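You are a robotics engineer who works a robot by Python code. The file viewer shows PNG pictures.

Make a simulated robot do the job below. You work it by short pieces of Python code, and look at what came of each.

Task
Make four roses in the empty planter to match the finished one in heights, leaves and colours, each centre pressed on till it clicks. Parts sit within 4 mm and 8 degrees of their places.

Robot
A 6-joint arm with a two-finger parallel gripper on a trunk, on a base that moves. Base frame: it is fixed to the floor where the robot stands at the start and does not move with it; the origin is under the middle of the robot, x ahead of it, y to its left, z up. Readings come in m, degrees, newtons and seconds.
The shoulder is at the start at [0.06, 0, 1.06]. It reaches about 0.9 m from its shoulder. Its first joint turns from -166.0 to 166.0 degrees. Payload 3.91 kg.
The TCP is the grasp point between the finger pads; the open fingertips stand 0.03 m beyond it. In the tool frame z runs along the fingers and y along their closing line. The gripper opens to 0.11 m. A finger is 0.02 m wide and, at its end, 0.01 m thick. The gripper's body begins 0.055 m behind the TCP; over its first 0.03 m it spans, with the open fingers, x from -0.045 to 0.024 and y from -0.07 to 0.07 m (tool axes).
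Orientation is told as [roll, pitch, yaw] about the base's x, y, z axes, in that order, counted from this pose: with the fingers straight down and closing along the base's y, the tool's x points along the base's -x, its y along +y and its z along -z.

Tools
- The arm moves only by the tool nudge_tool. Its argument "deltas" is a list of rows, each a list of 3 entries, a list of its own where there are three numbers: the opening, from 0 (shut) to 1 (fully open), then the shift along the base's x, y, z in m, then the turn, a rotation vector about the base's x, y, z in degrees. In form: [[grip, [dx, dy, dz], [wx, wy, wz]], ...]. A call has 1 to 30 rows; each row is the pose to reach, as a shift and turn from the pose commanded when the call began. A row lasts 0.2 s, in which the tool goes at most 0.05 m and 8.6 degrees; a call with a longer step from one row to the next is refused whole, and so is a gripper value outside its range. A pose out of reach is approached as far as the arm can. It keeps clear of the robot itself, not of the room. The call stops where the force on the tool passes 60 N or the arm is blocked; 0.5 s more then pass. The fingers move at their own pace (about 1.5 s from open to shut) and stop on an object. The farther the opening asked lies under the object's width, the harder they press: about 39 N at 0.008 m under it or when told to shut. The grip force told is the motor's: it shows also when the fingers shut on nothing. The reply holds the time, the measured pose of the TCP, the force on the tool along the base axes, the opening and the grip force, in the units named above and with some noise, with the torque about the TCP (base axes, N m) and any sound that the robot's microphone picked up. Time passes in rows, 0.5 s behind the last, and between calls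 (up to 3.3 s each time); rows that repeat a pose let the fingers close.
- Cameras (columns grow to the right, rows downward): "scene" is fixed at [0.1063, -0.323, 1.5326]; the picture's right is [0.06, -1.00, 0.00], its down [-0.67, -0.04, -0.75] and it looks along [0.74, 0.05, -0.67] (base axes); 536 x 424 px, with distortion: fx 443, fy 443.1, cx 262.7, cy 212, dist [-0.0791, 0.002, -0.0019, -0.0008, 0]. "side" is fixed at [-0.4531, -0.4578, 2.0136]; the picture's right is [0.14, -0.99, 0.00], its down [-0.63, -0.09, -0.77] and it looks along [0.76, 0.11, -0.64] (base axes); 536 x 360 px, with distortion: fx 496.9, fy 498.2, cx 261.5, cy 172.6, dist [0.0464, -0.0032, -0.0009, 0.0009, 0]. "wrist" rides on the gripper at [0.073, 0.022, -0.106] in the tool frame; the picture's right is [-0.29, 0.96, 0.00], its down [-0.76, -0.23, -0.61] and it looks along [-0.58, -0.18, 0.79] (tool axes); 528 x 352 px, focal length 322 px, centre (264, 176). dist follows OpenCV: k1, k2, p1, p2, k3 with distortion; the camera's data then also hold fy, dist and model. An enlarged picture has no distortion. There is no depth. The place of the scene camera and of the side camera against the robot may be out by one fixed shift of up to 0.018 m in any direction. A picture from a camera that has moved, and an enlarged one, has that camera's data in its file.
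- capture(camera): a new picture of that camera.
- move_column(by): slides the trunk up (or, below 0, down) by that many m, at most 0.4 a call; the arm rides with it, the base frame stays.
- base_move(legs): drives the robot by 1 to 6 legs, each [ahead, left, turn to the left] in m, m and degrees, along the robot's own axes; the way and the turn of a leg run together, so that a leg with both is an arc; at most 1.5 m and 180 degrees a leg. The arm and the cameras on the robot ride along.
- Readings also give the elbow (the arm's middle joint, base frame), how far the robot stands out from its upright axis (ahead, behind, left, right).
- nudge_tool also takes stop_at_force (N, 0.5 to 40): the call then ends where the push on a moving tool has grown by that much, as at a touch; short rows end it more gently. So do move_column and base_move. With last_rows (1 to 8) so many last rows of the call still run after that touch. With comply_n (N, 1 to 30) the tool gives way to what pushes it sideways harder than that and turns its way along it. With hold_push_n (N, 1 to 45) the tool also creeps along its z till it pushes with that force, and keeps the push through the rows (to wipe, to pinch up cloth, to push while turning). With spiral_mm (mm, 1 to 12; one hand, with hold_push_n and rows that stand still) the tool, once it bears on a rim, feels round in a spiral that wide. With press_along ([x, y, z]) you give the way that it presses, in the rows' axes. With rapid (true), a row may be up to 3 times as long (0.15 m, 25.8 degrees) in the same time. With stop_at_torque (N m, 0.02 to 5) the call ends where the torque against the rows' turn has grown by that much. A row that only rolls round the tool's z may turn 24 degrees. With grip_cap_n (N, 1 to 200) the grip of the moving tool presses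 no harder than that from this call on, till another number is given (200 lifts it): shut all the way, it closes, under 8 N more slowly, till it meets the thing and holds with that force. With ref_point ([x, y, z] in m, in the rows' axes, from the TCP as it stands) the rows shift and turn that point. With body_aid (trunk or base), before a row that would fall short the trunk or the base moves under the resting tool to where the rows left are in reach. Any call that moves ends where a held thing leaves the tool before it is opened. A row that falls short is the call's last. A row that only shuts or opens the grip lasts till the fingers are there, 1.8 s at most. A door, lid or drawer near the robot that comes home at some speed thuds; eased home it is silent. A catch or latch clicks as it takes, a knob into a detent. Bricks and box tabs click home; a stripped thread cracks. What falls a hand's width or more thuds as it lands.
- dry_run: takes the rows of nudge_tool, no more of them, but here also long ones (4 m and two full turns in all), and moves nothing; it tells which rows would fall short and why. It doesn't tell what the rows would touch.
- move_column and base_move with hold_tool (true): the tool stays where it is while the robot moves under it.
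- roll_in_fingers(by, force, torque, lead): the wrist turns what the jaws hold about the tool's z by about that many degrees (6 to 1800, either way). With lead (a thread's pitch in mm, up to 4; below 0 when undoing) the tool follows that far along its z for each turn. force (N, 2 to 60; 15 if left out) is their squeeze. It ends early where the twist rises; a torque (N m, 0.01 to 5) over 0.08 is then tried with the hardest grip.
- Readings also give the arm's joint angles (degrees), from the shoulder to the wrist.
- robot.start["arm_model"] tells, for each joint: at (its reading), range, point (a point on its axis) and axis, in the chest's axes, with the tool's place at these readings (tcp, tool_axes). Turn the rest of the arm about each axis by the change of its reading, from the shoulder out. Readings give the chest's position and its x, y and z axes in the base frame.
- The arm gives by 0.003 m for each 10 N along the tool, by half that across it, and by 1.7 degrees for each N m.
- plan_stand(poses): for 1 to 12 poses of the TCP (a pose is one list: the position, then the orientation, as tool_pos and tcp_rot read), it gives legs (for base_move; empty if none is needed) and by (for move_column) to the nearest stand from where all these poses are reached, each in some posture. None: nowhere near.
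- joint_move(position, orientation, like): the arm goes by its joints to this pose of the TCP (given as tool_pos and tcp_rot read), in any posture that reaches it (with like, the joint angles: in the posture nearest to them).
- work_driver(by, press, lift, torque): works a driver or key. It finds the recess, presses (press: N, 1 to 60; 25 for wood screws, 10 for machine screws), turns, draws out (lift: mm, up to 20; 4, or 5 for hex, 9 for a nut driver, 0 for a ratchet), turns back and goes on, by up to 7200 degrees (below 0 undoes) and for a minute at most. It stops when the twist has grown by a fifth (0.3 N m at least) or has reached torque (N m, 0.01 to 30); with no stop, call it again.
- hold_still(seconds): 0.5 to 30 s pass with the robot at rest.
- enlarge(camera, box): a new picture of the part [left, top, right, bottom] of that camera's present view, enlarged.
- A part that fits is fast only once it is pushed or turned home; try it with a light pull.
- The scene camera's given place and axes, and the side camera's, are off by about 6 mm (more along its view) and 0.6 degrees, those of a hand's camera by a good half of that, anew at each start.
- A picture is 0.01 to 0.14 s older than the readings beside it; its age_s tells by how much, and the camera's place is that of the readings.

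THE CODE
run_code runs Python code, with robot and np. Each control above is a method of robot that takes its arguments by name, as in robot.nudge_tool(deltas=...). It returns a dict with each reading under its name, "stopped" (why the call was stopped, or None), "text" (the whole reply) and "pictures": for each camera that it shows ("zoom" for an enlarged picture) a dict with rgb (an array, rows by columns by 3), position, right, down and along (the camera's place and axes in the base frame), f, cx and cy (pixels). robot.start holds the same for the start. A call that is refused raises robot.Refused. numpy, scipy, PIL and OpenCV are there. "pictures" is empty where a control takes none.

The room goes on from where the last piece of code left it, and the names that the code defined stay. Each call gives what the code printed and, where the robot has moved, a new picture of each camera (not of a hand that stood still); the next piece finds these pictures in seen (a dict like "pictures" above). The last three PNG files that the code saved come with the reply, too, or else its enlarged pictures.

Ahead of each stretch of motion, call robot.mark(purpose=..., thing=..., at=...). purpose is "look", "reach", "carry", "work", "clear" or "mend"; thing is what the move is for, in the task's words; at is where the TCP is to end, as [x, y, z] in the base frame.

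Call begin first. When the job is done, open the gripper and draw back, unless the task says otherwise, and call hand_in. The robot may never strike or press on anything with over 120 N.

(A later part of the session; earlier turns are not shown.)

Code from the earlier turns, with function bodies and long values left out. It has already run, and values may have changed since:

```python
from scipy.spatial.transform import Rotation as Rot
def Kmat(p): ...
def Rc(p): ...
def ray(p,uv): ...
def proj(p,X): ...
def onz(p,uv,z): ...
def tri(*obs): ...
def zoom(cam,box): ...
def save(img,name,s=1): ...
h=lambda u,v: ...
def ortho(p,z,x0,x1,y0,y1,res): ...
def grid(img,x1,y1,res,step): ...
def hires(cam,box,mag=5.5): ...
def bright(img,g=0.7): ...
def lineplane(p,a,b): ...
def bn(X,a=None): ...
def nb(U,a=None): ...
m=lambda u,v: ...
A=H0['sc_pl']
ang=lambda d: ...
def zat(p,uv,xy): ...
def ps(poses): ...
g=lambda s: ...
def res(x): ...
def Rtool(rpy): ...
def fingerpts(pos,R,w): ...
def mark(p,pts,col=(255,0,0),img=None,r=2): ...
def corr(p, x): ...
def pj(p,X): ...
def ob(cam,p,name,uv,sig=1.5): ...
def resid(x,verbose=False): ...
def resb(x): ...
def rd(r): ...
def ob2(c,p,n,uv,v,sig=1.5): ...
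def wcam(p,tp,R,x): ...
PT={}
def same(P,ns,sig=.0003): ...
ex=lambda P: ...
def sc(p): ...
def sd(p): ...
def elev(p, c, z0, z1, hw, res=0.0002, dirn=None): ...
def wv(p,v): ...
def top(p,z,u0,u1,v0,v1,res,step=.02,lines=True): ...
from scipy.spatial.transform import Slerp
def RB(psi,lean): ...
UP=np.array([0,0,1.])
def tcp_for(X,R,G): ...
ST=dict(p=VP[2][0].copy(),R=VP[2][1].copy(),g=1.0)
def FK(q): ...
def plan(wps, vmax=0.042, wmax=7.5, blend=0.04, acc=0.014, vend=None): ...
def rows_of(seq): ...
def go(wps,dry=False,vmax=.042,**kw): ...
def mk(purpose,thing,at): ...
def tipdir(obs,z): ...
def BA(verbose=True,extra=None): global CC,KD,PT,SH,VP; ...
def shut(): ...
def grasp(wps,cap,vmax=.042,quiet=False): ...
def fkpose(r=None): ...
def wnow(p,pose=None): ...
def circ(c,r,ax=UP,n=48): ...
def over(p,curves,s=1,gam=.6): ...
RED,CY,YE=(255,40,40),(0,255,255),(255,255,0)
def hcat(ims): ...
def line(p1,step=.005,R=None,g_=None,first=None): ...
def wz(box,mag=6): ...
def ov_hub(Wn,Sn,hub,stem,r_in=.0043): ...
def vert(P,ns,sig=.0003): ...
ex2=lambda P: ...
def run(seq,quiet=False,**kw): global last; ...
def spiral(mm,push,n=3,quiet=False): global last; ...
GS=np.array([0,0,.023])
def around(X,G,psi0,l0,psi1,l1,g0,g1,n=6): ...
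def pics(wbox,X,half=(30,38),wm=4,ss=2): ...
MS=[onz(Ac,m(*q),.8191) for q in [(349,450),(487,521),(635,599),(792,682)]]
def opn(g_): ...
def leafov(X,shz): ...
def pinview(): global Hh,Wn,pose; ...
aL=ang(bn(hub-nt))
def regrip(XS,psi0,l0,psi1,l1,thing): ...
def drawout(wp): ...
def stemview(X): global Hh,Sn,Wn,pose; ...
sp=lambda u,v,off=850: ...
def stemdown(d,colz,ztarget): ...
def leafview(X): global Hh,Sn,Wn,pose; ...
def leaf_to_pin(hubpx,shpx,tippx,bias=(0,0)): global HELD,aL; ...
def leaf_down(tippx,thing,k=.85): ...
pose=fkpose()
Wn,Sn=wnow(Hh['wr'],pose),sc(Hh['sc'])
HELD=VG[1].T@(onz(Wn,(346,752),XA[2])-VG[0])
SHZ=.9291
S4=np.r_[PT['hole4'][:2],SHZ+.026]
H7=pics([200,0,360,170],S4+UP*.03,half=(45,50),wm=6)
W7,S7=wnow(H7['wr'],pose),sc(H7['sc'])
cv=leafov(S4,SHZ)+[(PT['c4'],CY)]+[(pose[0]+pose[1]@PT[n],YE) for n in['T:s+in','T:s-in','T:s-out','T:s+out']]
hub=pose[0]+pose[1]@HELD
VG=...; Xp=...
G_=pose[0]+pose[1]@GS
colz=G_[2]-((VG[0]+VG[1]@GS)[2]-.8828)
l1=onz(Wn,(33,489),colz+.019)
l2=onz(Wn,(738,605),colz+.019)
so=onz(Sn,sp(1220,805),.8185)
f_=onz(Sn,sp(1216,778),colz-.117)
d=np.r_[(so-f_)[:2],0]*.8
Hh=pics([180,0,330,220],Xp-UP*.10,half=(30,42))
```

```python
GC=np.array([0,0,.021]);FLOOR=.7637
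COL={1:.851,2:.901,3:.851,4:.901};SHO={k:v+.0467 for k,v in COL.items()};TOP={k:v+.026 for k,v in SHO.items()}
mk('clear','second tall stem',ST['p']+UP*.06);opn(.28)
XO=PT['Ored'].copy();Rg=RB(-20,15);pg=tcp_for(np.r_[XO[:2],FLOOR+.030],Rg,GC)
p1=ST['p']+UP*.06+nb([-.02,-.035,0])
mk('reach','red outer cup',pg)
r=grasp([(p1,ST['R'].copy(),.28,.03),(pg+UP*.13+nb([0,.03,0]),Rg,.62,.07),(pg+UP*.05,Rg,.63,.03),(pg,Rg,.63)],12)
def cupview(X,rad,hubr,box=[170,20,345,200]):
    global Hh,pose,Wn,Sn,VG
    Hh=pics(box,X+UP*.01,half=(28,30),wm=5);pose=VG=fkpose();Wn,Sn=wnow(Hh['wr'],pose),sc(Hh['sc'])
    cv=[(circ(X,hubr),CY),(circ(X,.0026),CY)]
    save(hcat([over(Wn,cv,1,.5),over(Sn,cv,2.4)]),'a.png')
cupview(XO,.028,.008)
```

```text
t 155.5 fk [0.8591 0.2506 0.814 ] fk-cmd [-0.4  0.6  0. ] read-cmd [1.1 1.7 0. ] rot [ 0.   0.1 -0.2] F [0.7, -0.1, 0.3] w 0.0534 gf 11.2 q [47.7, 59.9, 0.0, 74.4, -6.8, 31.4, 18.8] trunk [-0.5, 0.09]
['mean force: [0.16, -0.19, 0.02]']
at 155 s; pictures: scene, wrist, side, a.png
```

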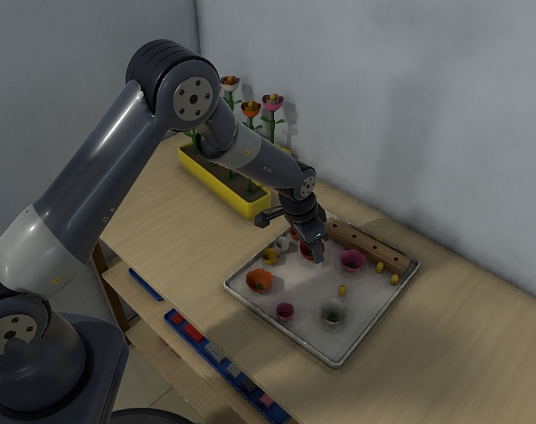

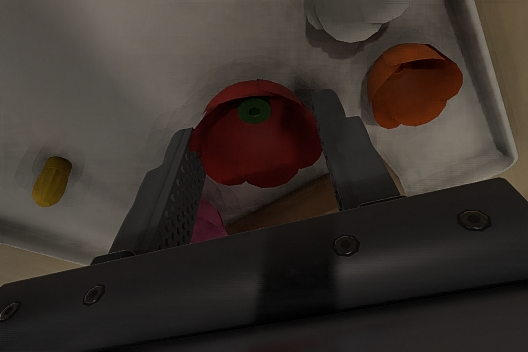

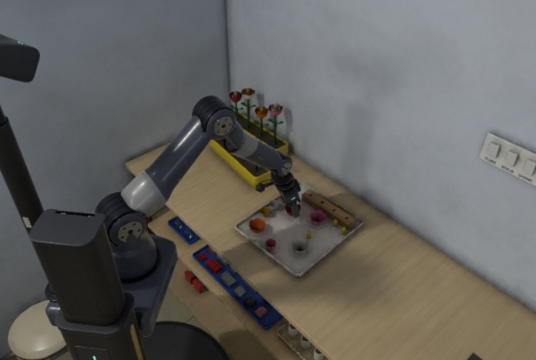

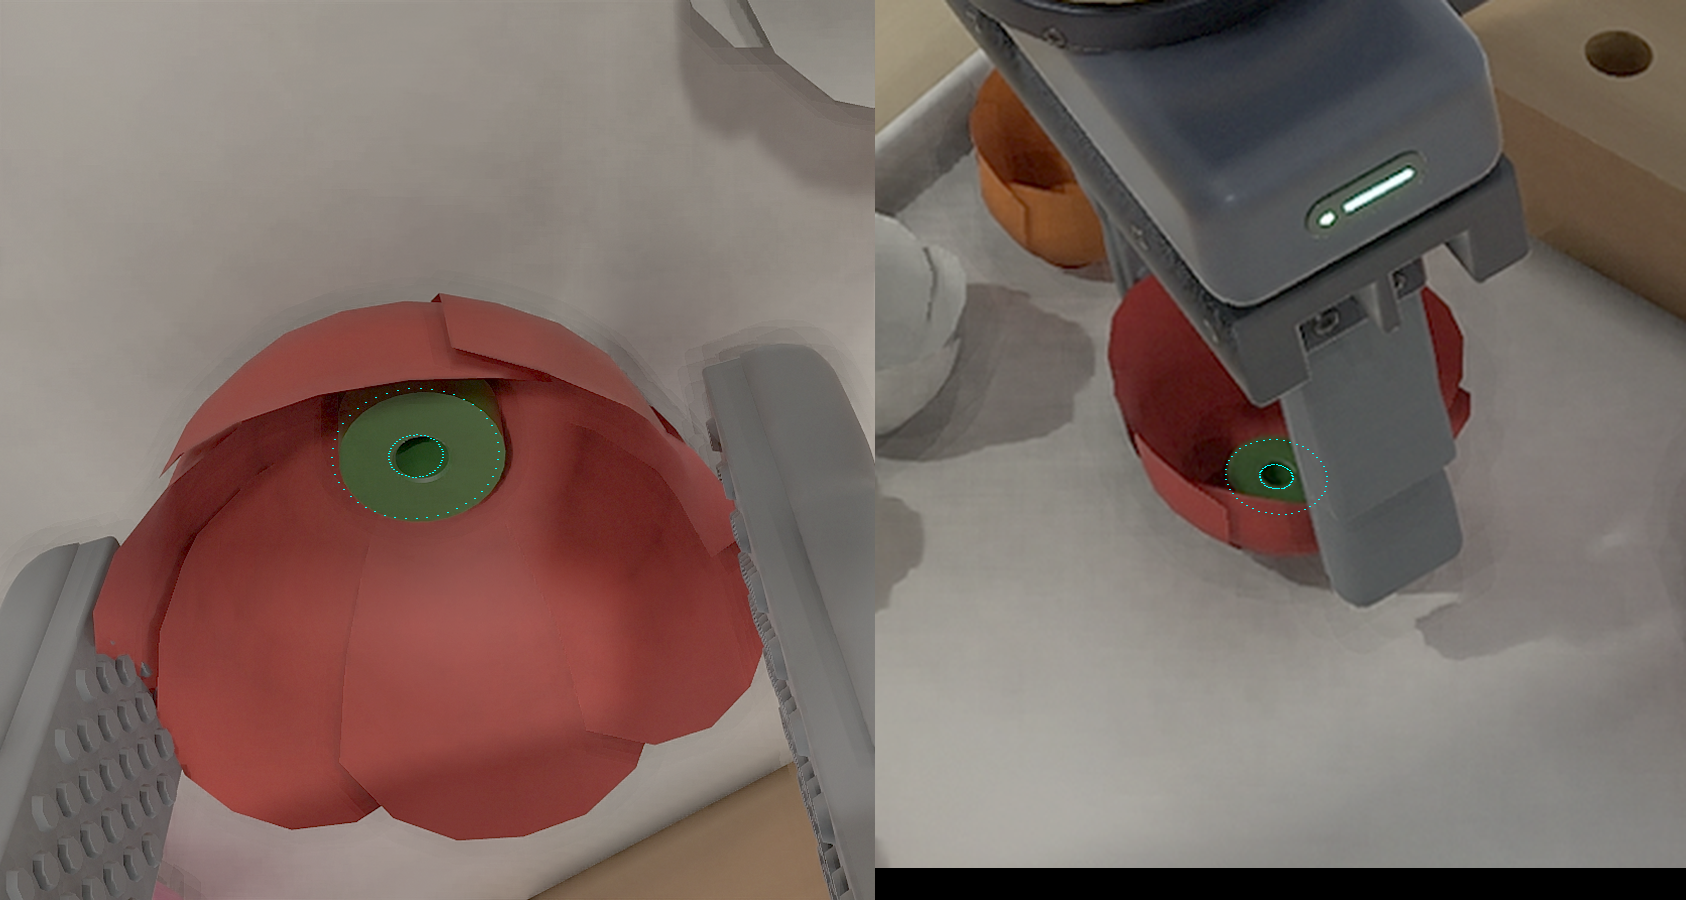

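```python
SOCK={k:PT['sock%d'%k].copy() for k in(1,2,3,4)}
TIPXY={k:SOCK[k][:2].copy() for k in SOCK}
def carry_to(k,psi,lean,hubh,gap,thing,seat,front=.075,lift=.06):
    # HELD is the top of the hub, hubh above the part's base
    Ri=RB(psi,lean);pi_=tcp_for(np.r_[TIPXY[k],TOP[k]+gap+hubh],Ri,HELD)+nb([-.0005,-.001,0])
    mk('carry',thing,pi_-UP*(TOP[k]+gap-seat));p0=ST['p'].copy();R0_=ST['R'].copy()
    b=bn(pi_);wp=[(p0+UP*lift,R0_,0,.03)]
    if k==4: wp+=[(nb([b[0]-.02,b[1]-.07,b[2]+.022]),Ri,0,.04)]
    else:
        Rm=Slerp([0,1],Rot.from_matrix([R0_,Ri]))(.7).as_matrix()
        wp+=[(nb([.885-front,.45,b[2]+.015]),Rm,0,.08),(nb([b[0]-front-.005,b[1]-.015,b[2]+.02]),Ri,0,.035)]
    wp+=[(pi_+UP*.016,Ri,0,.014),(pi_,Ri,0)]
    return go(wp)
def placeview(k,hubr,hubh,box=[170,0,345,190]):
    global Hh,pose,Wn,Sn
    Hh=pics(box,np.r_[TIPXY[k],TOP[k]-.02],half=(24,38),wm=5);pose=fkpose();Wn,Sn=wnow(Hh['wr'],pose),sc(Hh['sc'])
    hub=pose[0]+pose[1]@HELD;print('hub',bn(hub),'gap',hub[2]-hubh-TOP[k])
    ax=lambda z:np.r_[SOCK[k][:2]+(TIPXY[k]-SOCK[k][:2])*(z-.80)/(TOP[k]-.80),z]
    cv=[(circ(hub,hubr),RED),(circ(hub,.0026),RED),(circ(hub-UP*hubh,hubr),YE),(circ(ax(SHO[k]),.004),CY),(circ(ax(COL[k]+.016),.007),CY),(ax(TOP[k]),CY),(circ(SOCK[k],.0105),CY)]
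    save(hcat([over(Wn,cv,1,.5),over(Sn,cv,2.2)]),'a.png')
HELD=VG[1].T@(onz(Wn,(422,457),FLOOR+.010)-VG[0]);print(HELD)
r=carry_to(1,44,15,.010,.007,'red outer cup',SHO[1])
placeview(1,.008,.010)
```

```text
[0.004  0.0002 0.0407]
t 159.9 fk [0.909  0.7073 0.9816] fk-cmd [ 1.9 -0.9  0.6] read-cmd [ 0.4  2.7 -1. ] rot [-0.4 -0.  -0.1] F [-0.2, 0.2, -0.3] w 0.0533 gf 11.4 q [10.3, 70.7, 0.0, 19.1, 3.1, 75.5, -13.6] trunk [-0.5, 0.09]
hub [0.9139 0.7118 0.9413] gap 0.007554737870249628
at 160 s; pictures: scene, wrist, side, a.png
```

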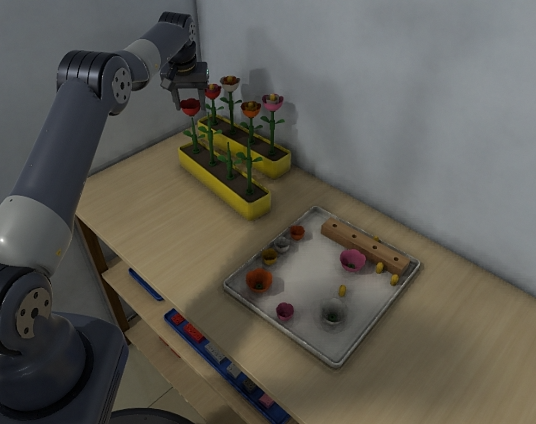

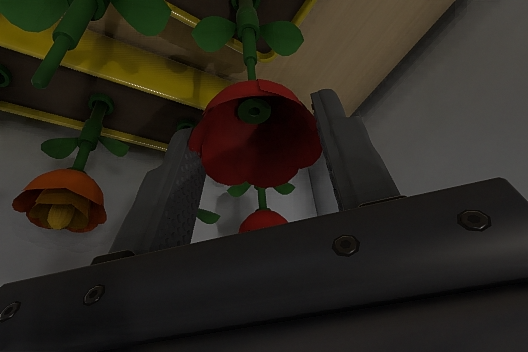

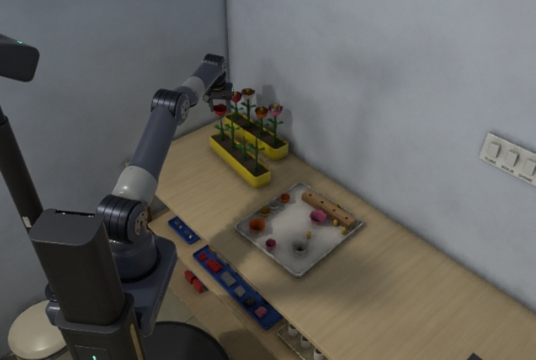

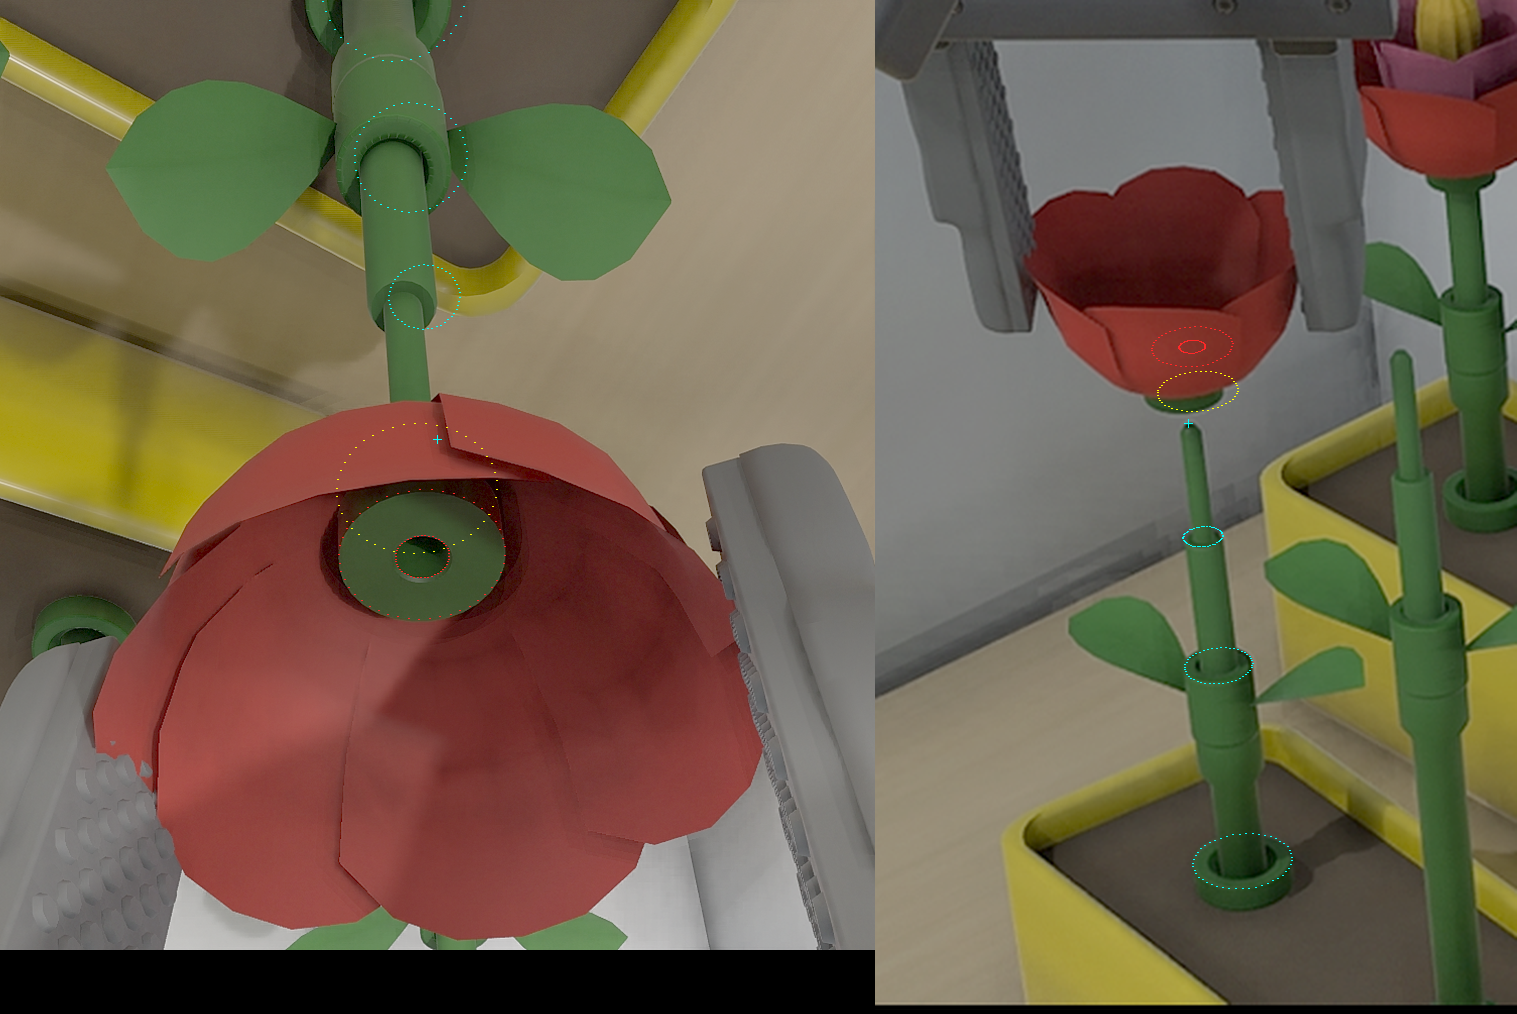

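```python
def offs(k,hubh,shpx,lhpx,basepx,tippx,hubpx=None,wt=.7):
    global HELD
    hub=pose[0]+pose[1]@HELD
    if hubpx is not None: hub=onz(Wn,hubpx,hub[2]);HELD=pose[1].T@(hub-pose[0])
    s_=onz(Wn,shpx,SHO[k]);l_=onz(Wn,lhpx,COL[k]+.016);t_=s_+(s_-l_)*.026/.0307*.5
    dw=np.r_[(t_-hub)[:2],0];q=lambda p:g(2.2)(p[0]-875,p[1])
    bs=onz(Sn,q(basepx),hub[2]-hubh);ts=onz(Sn,q(tippx),TOP[k]);ds=np.r_[(ts-bs)[:2],0]
    print('wrist',bn(s_),bn(l_),bn(dw)*1000,'scene',bn(bs),bn(ts),bn(ds)*1000)
    TIPXY[k]=ts[:2].copy()
    e=np.r_[(ts-Sn['position'])[:2],0];e/=np.linalg.norm(e);lat=np.array([-e[1],e[0],0])
    d=dw+lat*((ds-dw)@lat)*.5+e*((ds-dw)@e)*(1-wt);print('d',bn(d)*1000);return d
def lower(d,dz,guard=4,slow=.012):
    p=ST['p']+d
    seq=[(p-UP*.0005,ST['R'],0)]+line(p-UP*min(slow,dz),step=.003,first=p-UP*.002)
    if dz>slow: seq+=line(p-UP*dz,first=p-UP*min(slow+.004,dz))
    r=run(seq,stop_at_force=guard);print('base z',(fkpose()[0]+fkpose()[1]@HELD)[2]);return r
d=offs(1,.010,(402,312),(393,170),(1184,392),(1190,427))
r=lower(d,(pose[0]+pose[1]@HELD)[2]-.010-SHO[1]+.001)
placeview(1,.008,.010)
```

```text
wrist [0.915  0.7125 0.8977] [0.9145 0.7126 0.867 ] [1.3043 0.5858 0.    ] scene [0.9118 0.7135 0.9313] [0.9117 0.7127 0.9237] [-0.134  -0.7757  0.    ]
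d [0.8095 0.2222 0.    ]
t 162.4 fk [0.9082 0.7084 0.9471] fk-cmd [0.3 0.  0.7] read-cmd [-0.6  2.6 -0.8] rot [-0.4 -0.  -0.1] F [-1.1, 0.3, 1.1] w 0.0533 gf 11.0 q [10.2, 72.0, 0.0, 22.4, 3.2, 70.9, -13.8] trunk [-0.5, 0.09]
base z 0.9068042114652003
hub [0.9131 0.713  0.9068] gap -0.02689578853479968
at 162 s; pictures: scene, wrist, side, a.png
```

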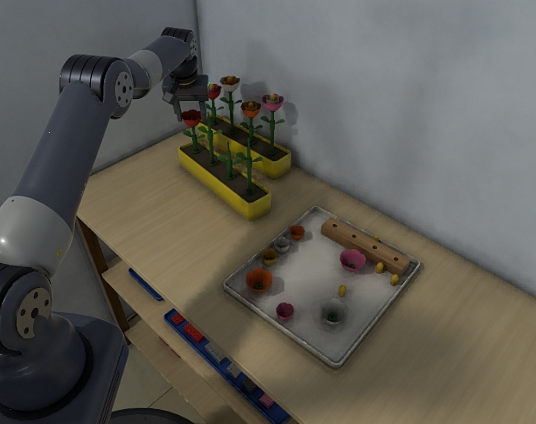

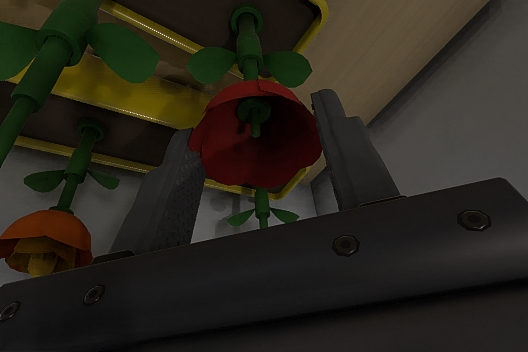

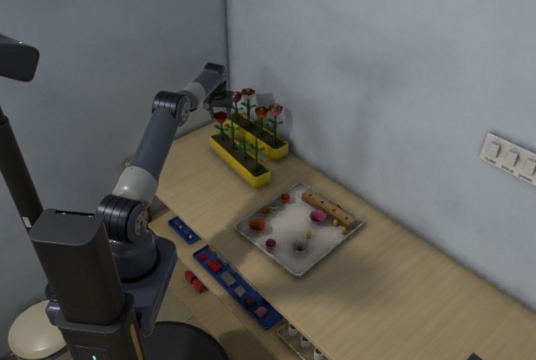

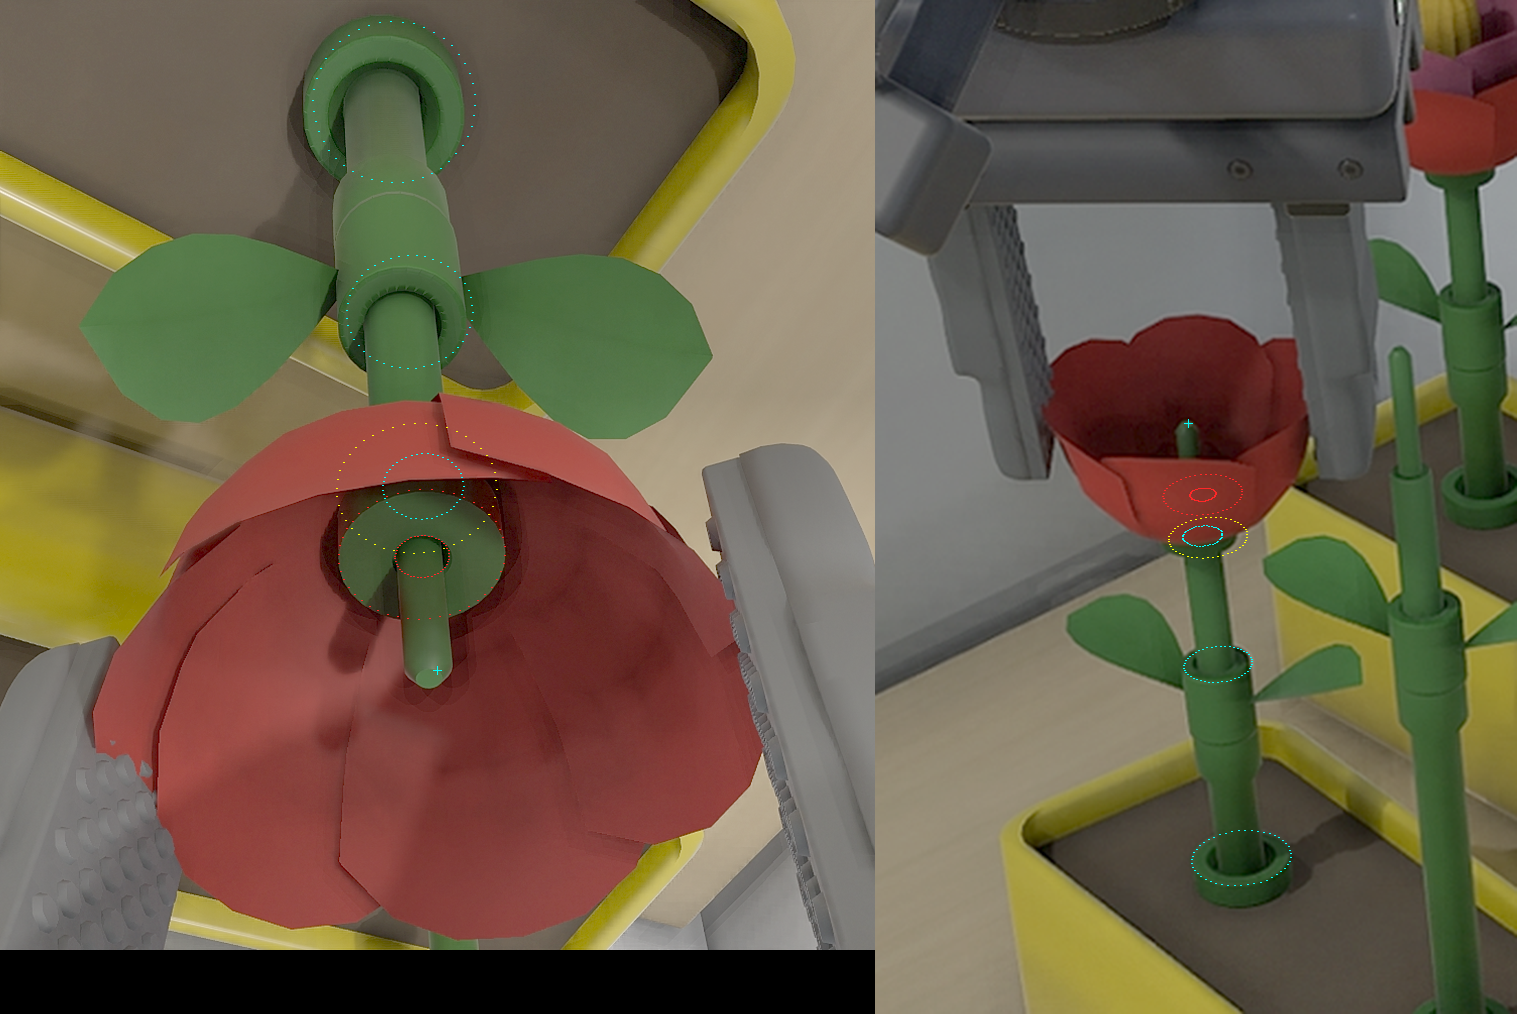

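```python
def leave(k,g_,thing,up=.05):
    mk('clear',thing,ST['p']+UP*up);opn(g_);p0=ST['p'].copy();R0_=ST['R'].copy();b=bn(p0)
    if k==4: return [(p0+UP*up,R0_,g_,.02)]
    return [(p0+UP*up,R0_,g_,.02),(nb([b[0]-.10,b[1]-.02,b[2]+up+.005]),R0_,g_,.05)]
def findhub(W_,X):
    # centre of the green hub's top face, by its dark hole
    return proj(W_,X)
wp=leave(1,.62,'red outer cup',up=.045)
XO=PT['Oorange'].copy();Rg=RB(-22,13);pg=tcp_for(np.r_[XO[:2],FLOOR+.030],Rg,GC)
mk('reach','orange outer cup',pg)
r=grasp(wp+[(pg+UP*.13+nb([.02,.06,0]),Rg,.63,.08),(pg+UP*.05,Rg,.63,.03),(pg,Rg,.63)],12)
assert .050<r['width']<.058
VG=fkpose();HELD=VG[1].T@(np.r_[XO[:2],FLOOR+.010]-VG[0]);HELD[1]=0
r=carry_to(3,42,13,.010,.007,'orange outer cup',SHO[3])
placeview(3,.008,.010)
```

```text
t 169.7 fk [0.7111 0.2721 0.8137] fk-cmd [-2.6  1.1 -0.4] read-cmd [-2.5  1.6 -0.6] rot [0.  0.1 0. ] F [-1.7, 0.4, 5.0] w 0.0531 gf 10.9 q [47.1, 47.9, 0.0, 104.9, -13.9, 15.2, 28.9] trunk [-0.5, 0.09]
['mean force: [0.06, 0.04, 0.77]']
t 174.0 fk [0.8916 0.5482 0.9808] fk-cmd [-0.3 -0.3  0.1] read-cmd [-0.7  1.1 -1.7] rot [ 0.  -0.1  0.1] F [0.1, -0.3, -0.6] w 0.0531 gf 11.2 q [22.6, 54.1, 0.0, 51.1, 5.9, 62.9, -25.8] trunk [-0.5, 0.09]
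hub [0.8973 0.5533 0.9408] gap 0.00711691682201121
at 174 s; pictures: scene, wrist, side, a.png
```

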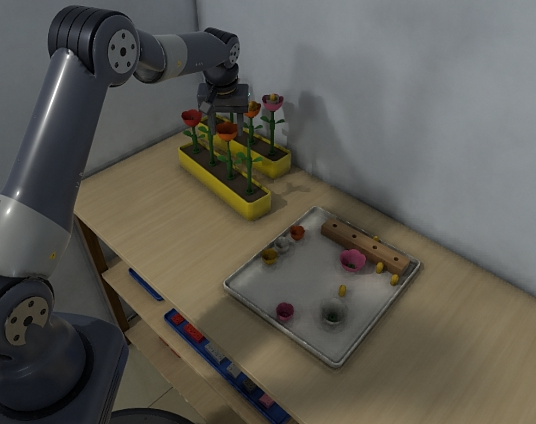

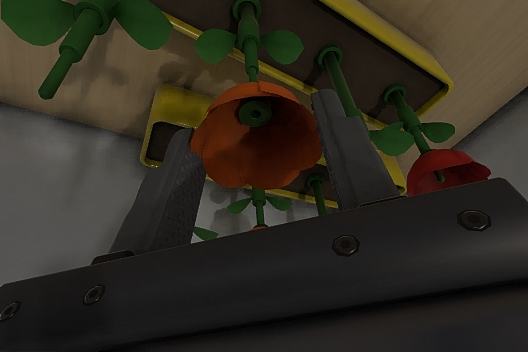

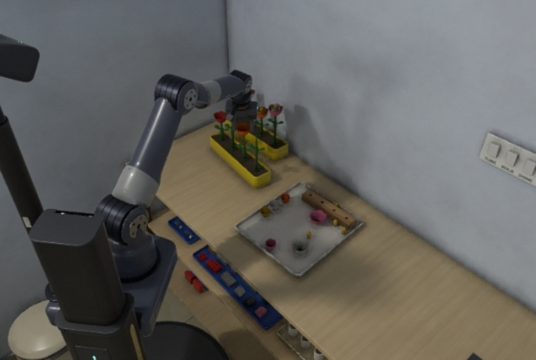

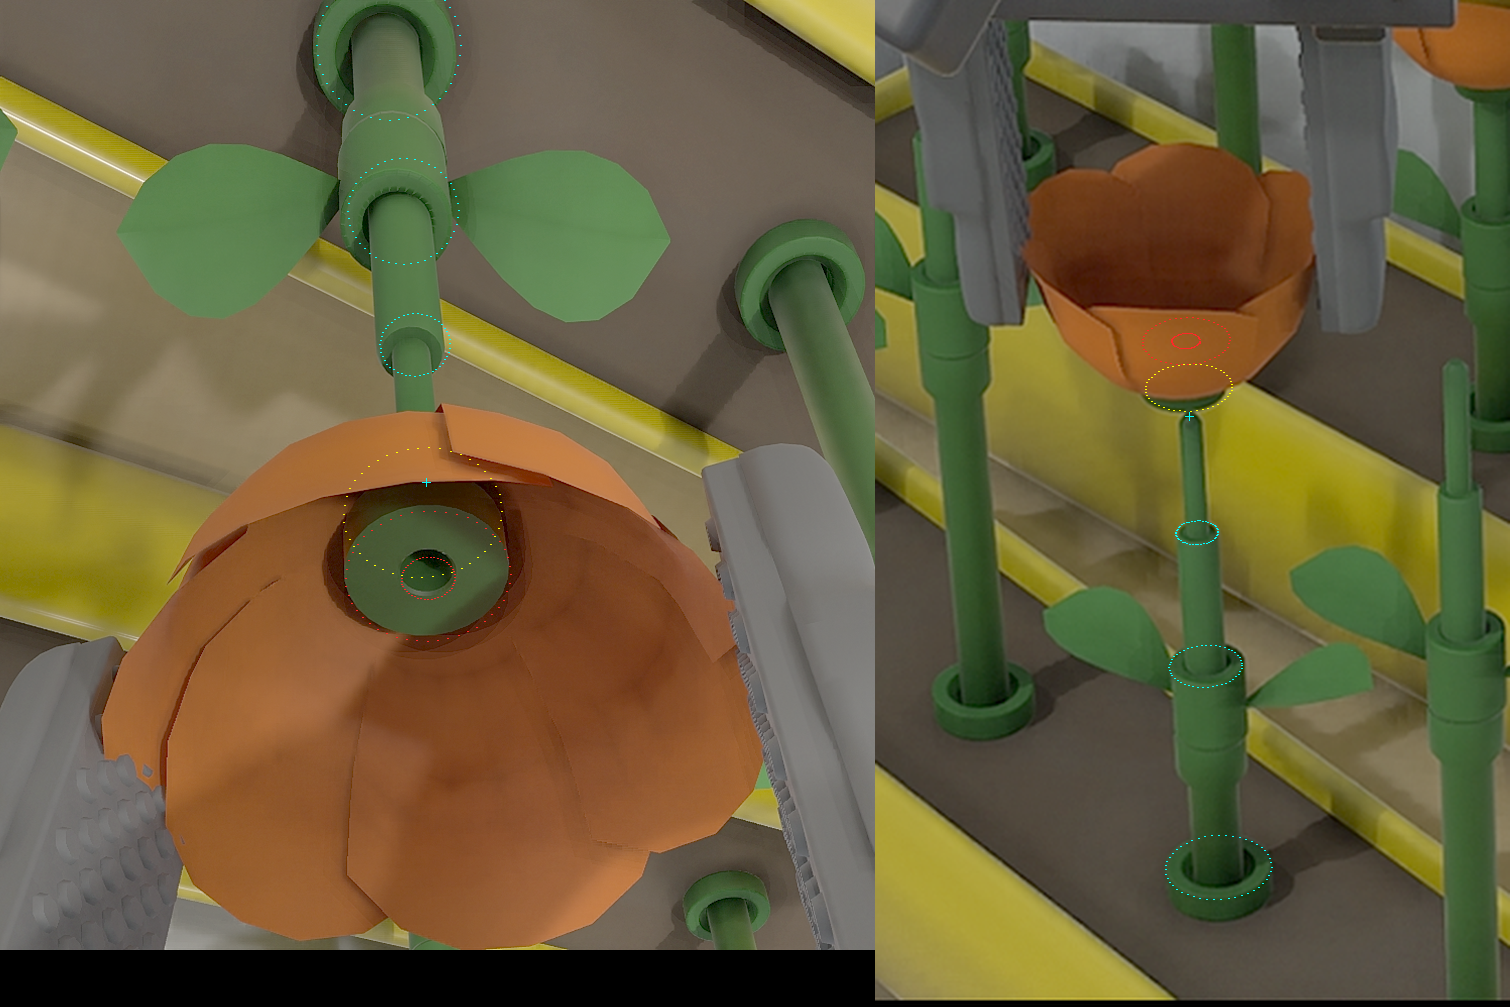

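```python
d=offs(3,.010,(411,358),(398,222),(1185,389),(1190,417),hubpx=(427,570))
r=lower(d,(pose[0]+pose[1]@HELD)[2]-.010-SHO[3]+.001)
placeview(3,.008,.010)
```

```text
wrist [0.8997 0.5548 0.8977] [0.8994 0.5544 0.867 ] [3.4557 2.1547 0.    ] scene [0.8964 0.5534 0.9308] [0.8978 0.5542 0.9237] [1.4363 0.7796 0.    ]
d [2.75   1.8266 0.    ]
t 176.5 fk [0.8948 0.5504 0.9474] fk-cmd [0.1 0.1 0.8] read-cmd [-0.4  1.7  0.8] rot [ 0.  -0.2  0. ] F [-0.1, -0.9, 1.4] w 0.0531 gf 11.0 q [22.5, 56.9, 0.0, 51.9, 6.1, 59.2, -26.1] trunk [-0.5, 0.09]
base z 0.9074575064242142
hub [0.8996 0.555  0.9075] gap -0.026242493575785786
at 176 s; pictures: scene, wrist, side, a.png
```

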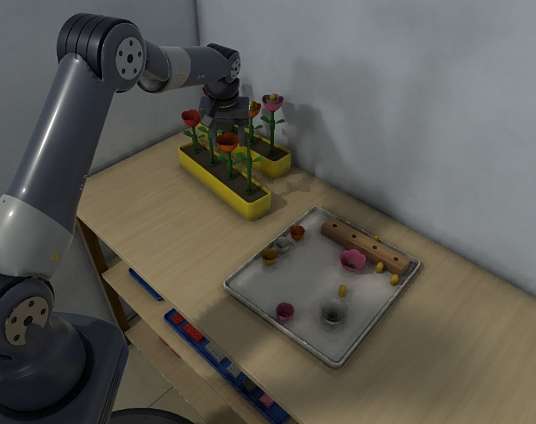

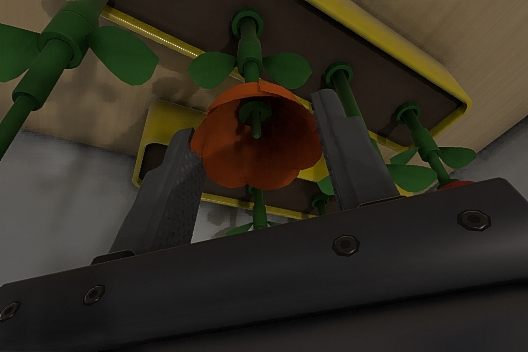

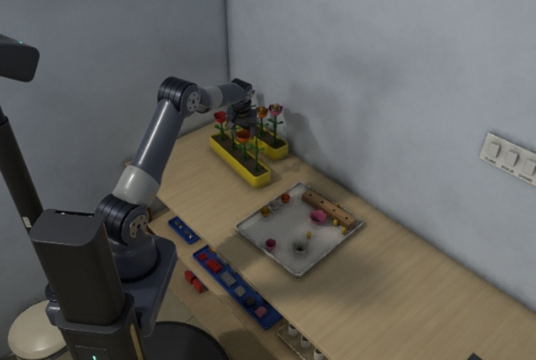

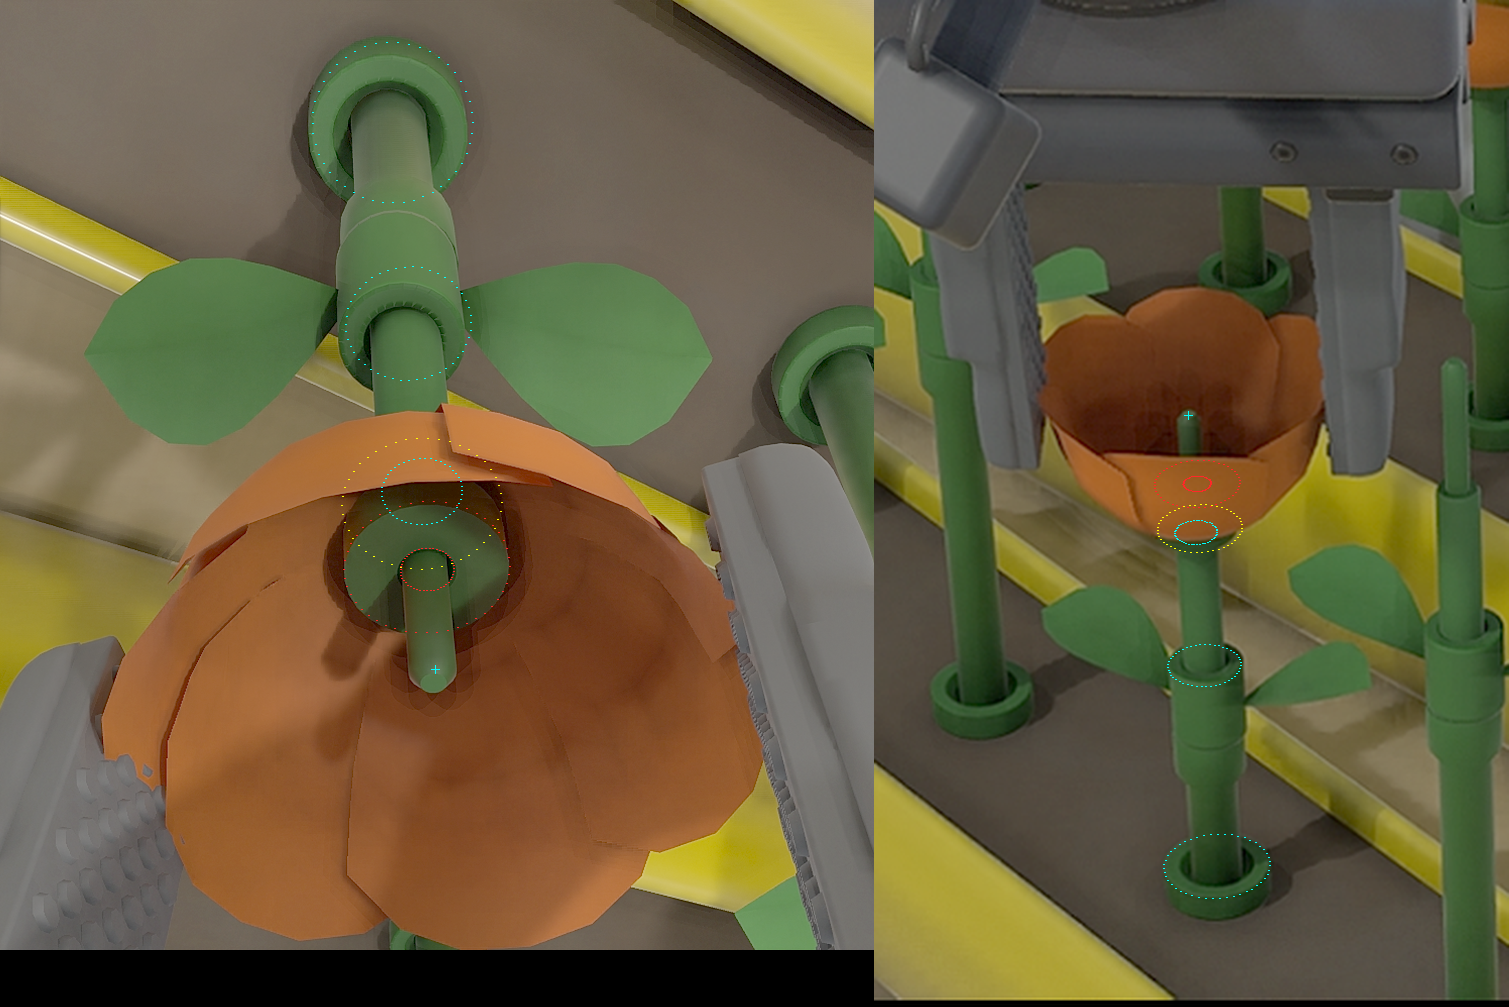

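```python
wp=leave(3,.62,'orange outer cup',up=.05)
XO=PT['Owhite'].copy();Rg=RB(-25,13);pg=tcp_for(np.r_[XO[:2],FLOOR+.030],Rg,GC)
mk('reach','white outer cup',pg)
r=grasp(wp+[(pg+UP*.13+nb([.01,.06,0]),Rg,.63,.08),(pg+UP*.05,Rg,.63,.03),(pg,Rg,.63)],12)
assert .050<r['width']<.058
VG=fkpose();HELD=VG[1].T@(np.r_[XO[:2],FLOOR+.010]-VG[0]);HELD[1]=0
r=carry_to(2,39,13,.010,.007,'white outer cup',SHO[2],front=.06)
placeview(2,.008,.010)
```

```text
t 182.7 fk [0.7599 0.1117 0.813 ] fk-cmd [-0.3  1.3 -1.2] read-cmd [-0.1  1.4 -0.7] rot [ 0.   0.2 -0.2] F [-0.6, 0.0, 1.1] w 0.0558 gf 10.4 q [66.0, 55.0, 0.0, 86.1, -0.4, 26.0, 0.5] trunk [-0.5, 0.09]
['mean force: [-0.2, 0.09, 0.23]']
t 187.2 fk [0.9012 0.6283 1.031 ] fk-cmd [ 0.8 -1.3  1. ] read-cmd [0.2 1.5 1.4] rot [-0.3  0.  -0.5] F [0.3, -0.4, -0.8] w 0.0558 gf 9.8 q [15.6, 59.1, 0.0, 32.9, 2.7, 75.3, -13.5] trunk [-0.5, 0.09]
hub [0.9057 0.6316 0.9917] gap 0.008010868607424837
at 187 s; pictures: scene, wrist, side, a.png
```

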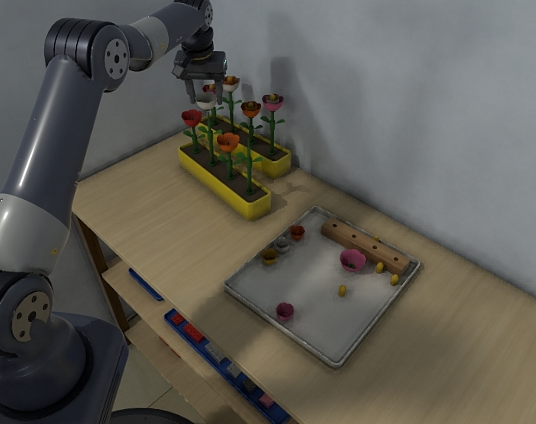

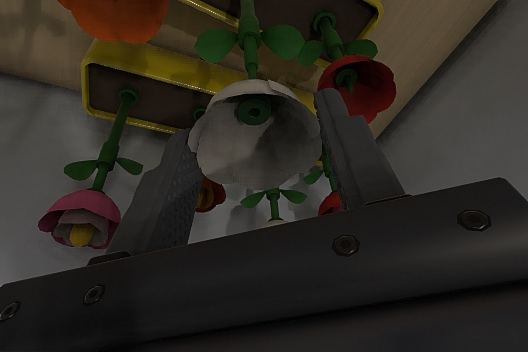

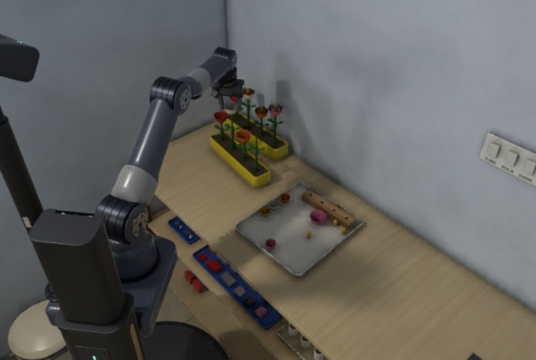

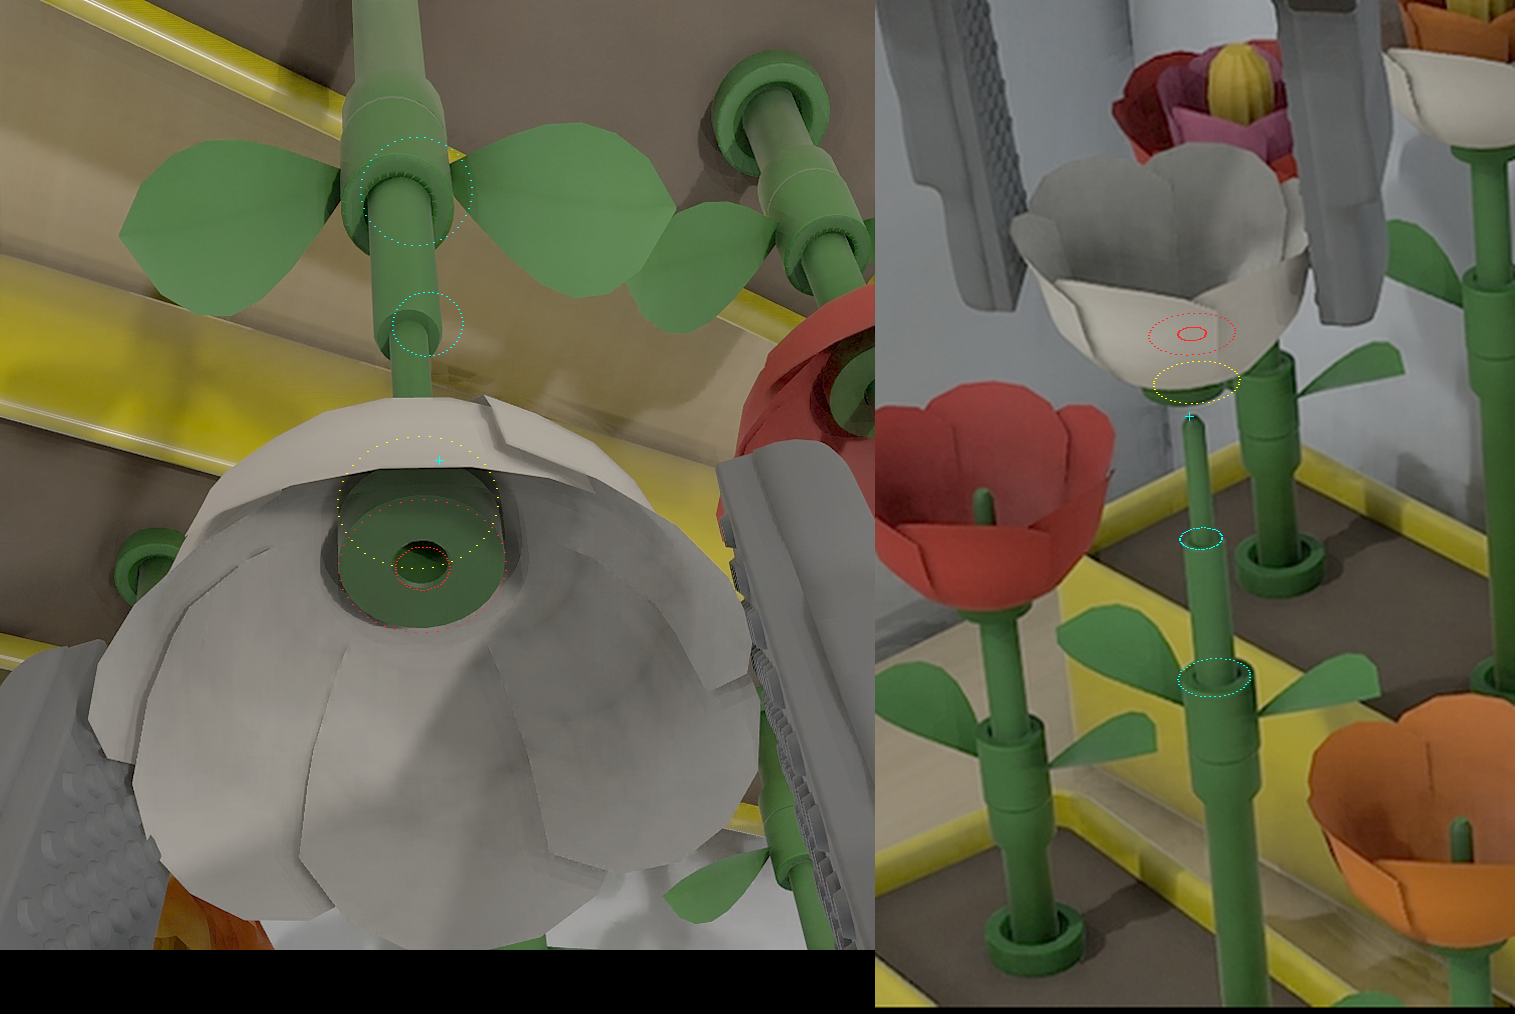

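```python
def cyl(p,uv,c,r):
    o,d_=ray(p,uv);q=o[:2]-np.array(c[:2]);a_=d_[:2]@d_[:2];b_=2*q@d_[:2];c_=q@q-r*r;t=(-b_-np.sqrt(max(b_*b_-4*a_*c_,0)))/(2*a_);X=o+t*d_
    return ang(bn(X-np.r_[c[:2],0])),X[2]
Ac=sc(A);MS=[onz(Ac,m(*q),.8185) for q in [(349,450),(487,521),(635,599),(792,682)]]
for s_,q in zip(MS,[(355,229),(497,171),(660,374),(831,321)]):
    a_,z_=cyl(Ac,m(*q),s_,.027);print('model',round((a_-91.2)%72,1),round(z_,4))
q22=lambda u,v:g(2.2)(u-875,v)
hub=pose[0]+pose[1]@HELD
a_,z_=cyl(Sn,q22(1080,535),TIPXY[1],.027);print('red',(a_-85)%72,z_)
a_,z_=cyl(Wn,(504,443),hub,.027);print('white',(a_-85)%72,z_-hub[2]+.01)
Hs=hires('scene',[175,90,245,160],mag=6)
save(hcat([elev(sc(Hs),c,z0,z0+.07,.035,res=.00018) for c,z0 in[(TIPXY[1],.885),(TIPXY[3],.885),(hub,.965)]]+[elev(Ac,MS[0],.885,.955,.035,res=.00018)]),'a.png')
```

```text
model 16.3 0.9264
model 16.3 0.9755
model 13.8 0.9267
model 12.2 0.977
red 48.15560680432327 0.9233610945401635
white 32.084388623370245 0.027974148801821135
at 187 s; pictures: a.png
```

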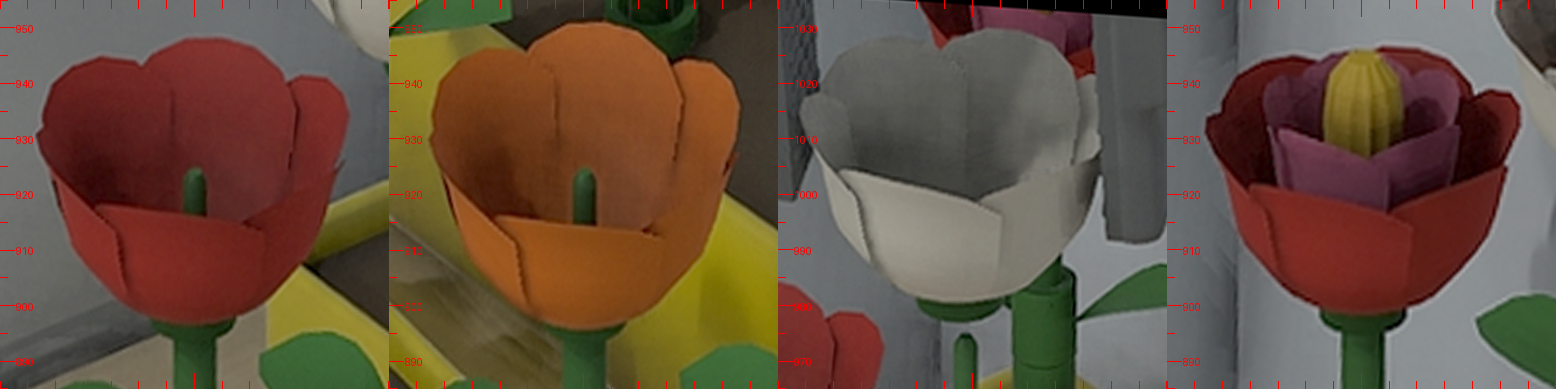

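```python
d=offs(2,.010,(408,340),(397,205),(1184,386),(1193,418),hubpx=(421,562))
r=lower(d,(pose[0]+pose[1]@HELD)[2]-.010-SHO[2]+.001)
placeview(2,.008,.010)
```

```text
wrist [0.9079 0.6328 0.9477] [0.9076 0.6325 0.917 ] [2.957  1.6889 0.    ] scene [0.9032 0.6322 0.9817] [0.9054 0.6333 0.9737] [2.2564 1.1141 0.    ]
d [2.7145 1.5414 0.    ]
STOPPED stopped in row 11: the force on the tool changed by as much as was asked; the commanded pose now lies on the row's line, as far along as the tool got
t 190.2 fk [0.9042 0.6303 0.9966] fk-cmd [ 1.1 -0.9  0. ] read-cmd [-0.5  0.7 -1.3] rot [-0.3  0.1  0. ] F [-0.2, 0.4, 0.2] w 0.0558 gf 9.9 q [15.6, 61.2, 0.0, 34.8, 2.9, 71.4, -14.3] trunk [-0.5, 0.09]
base z 0.9573887558420884
hub [0.9079 0.6332 0.9574] gap -0.02631124415791164
at 190 s; pictures: scene, wrist, side, a.png
```

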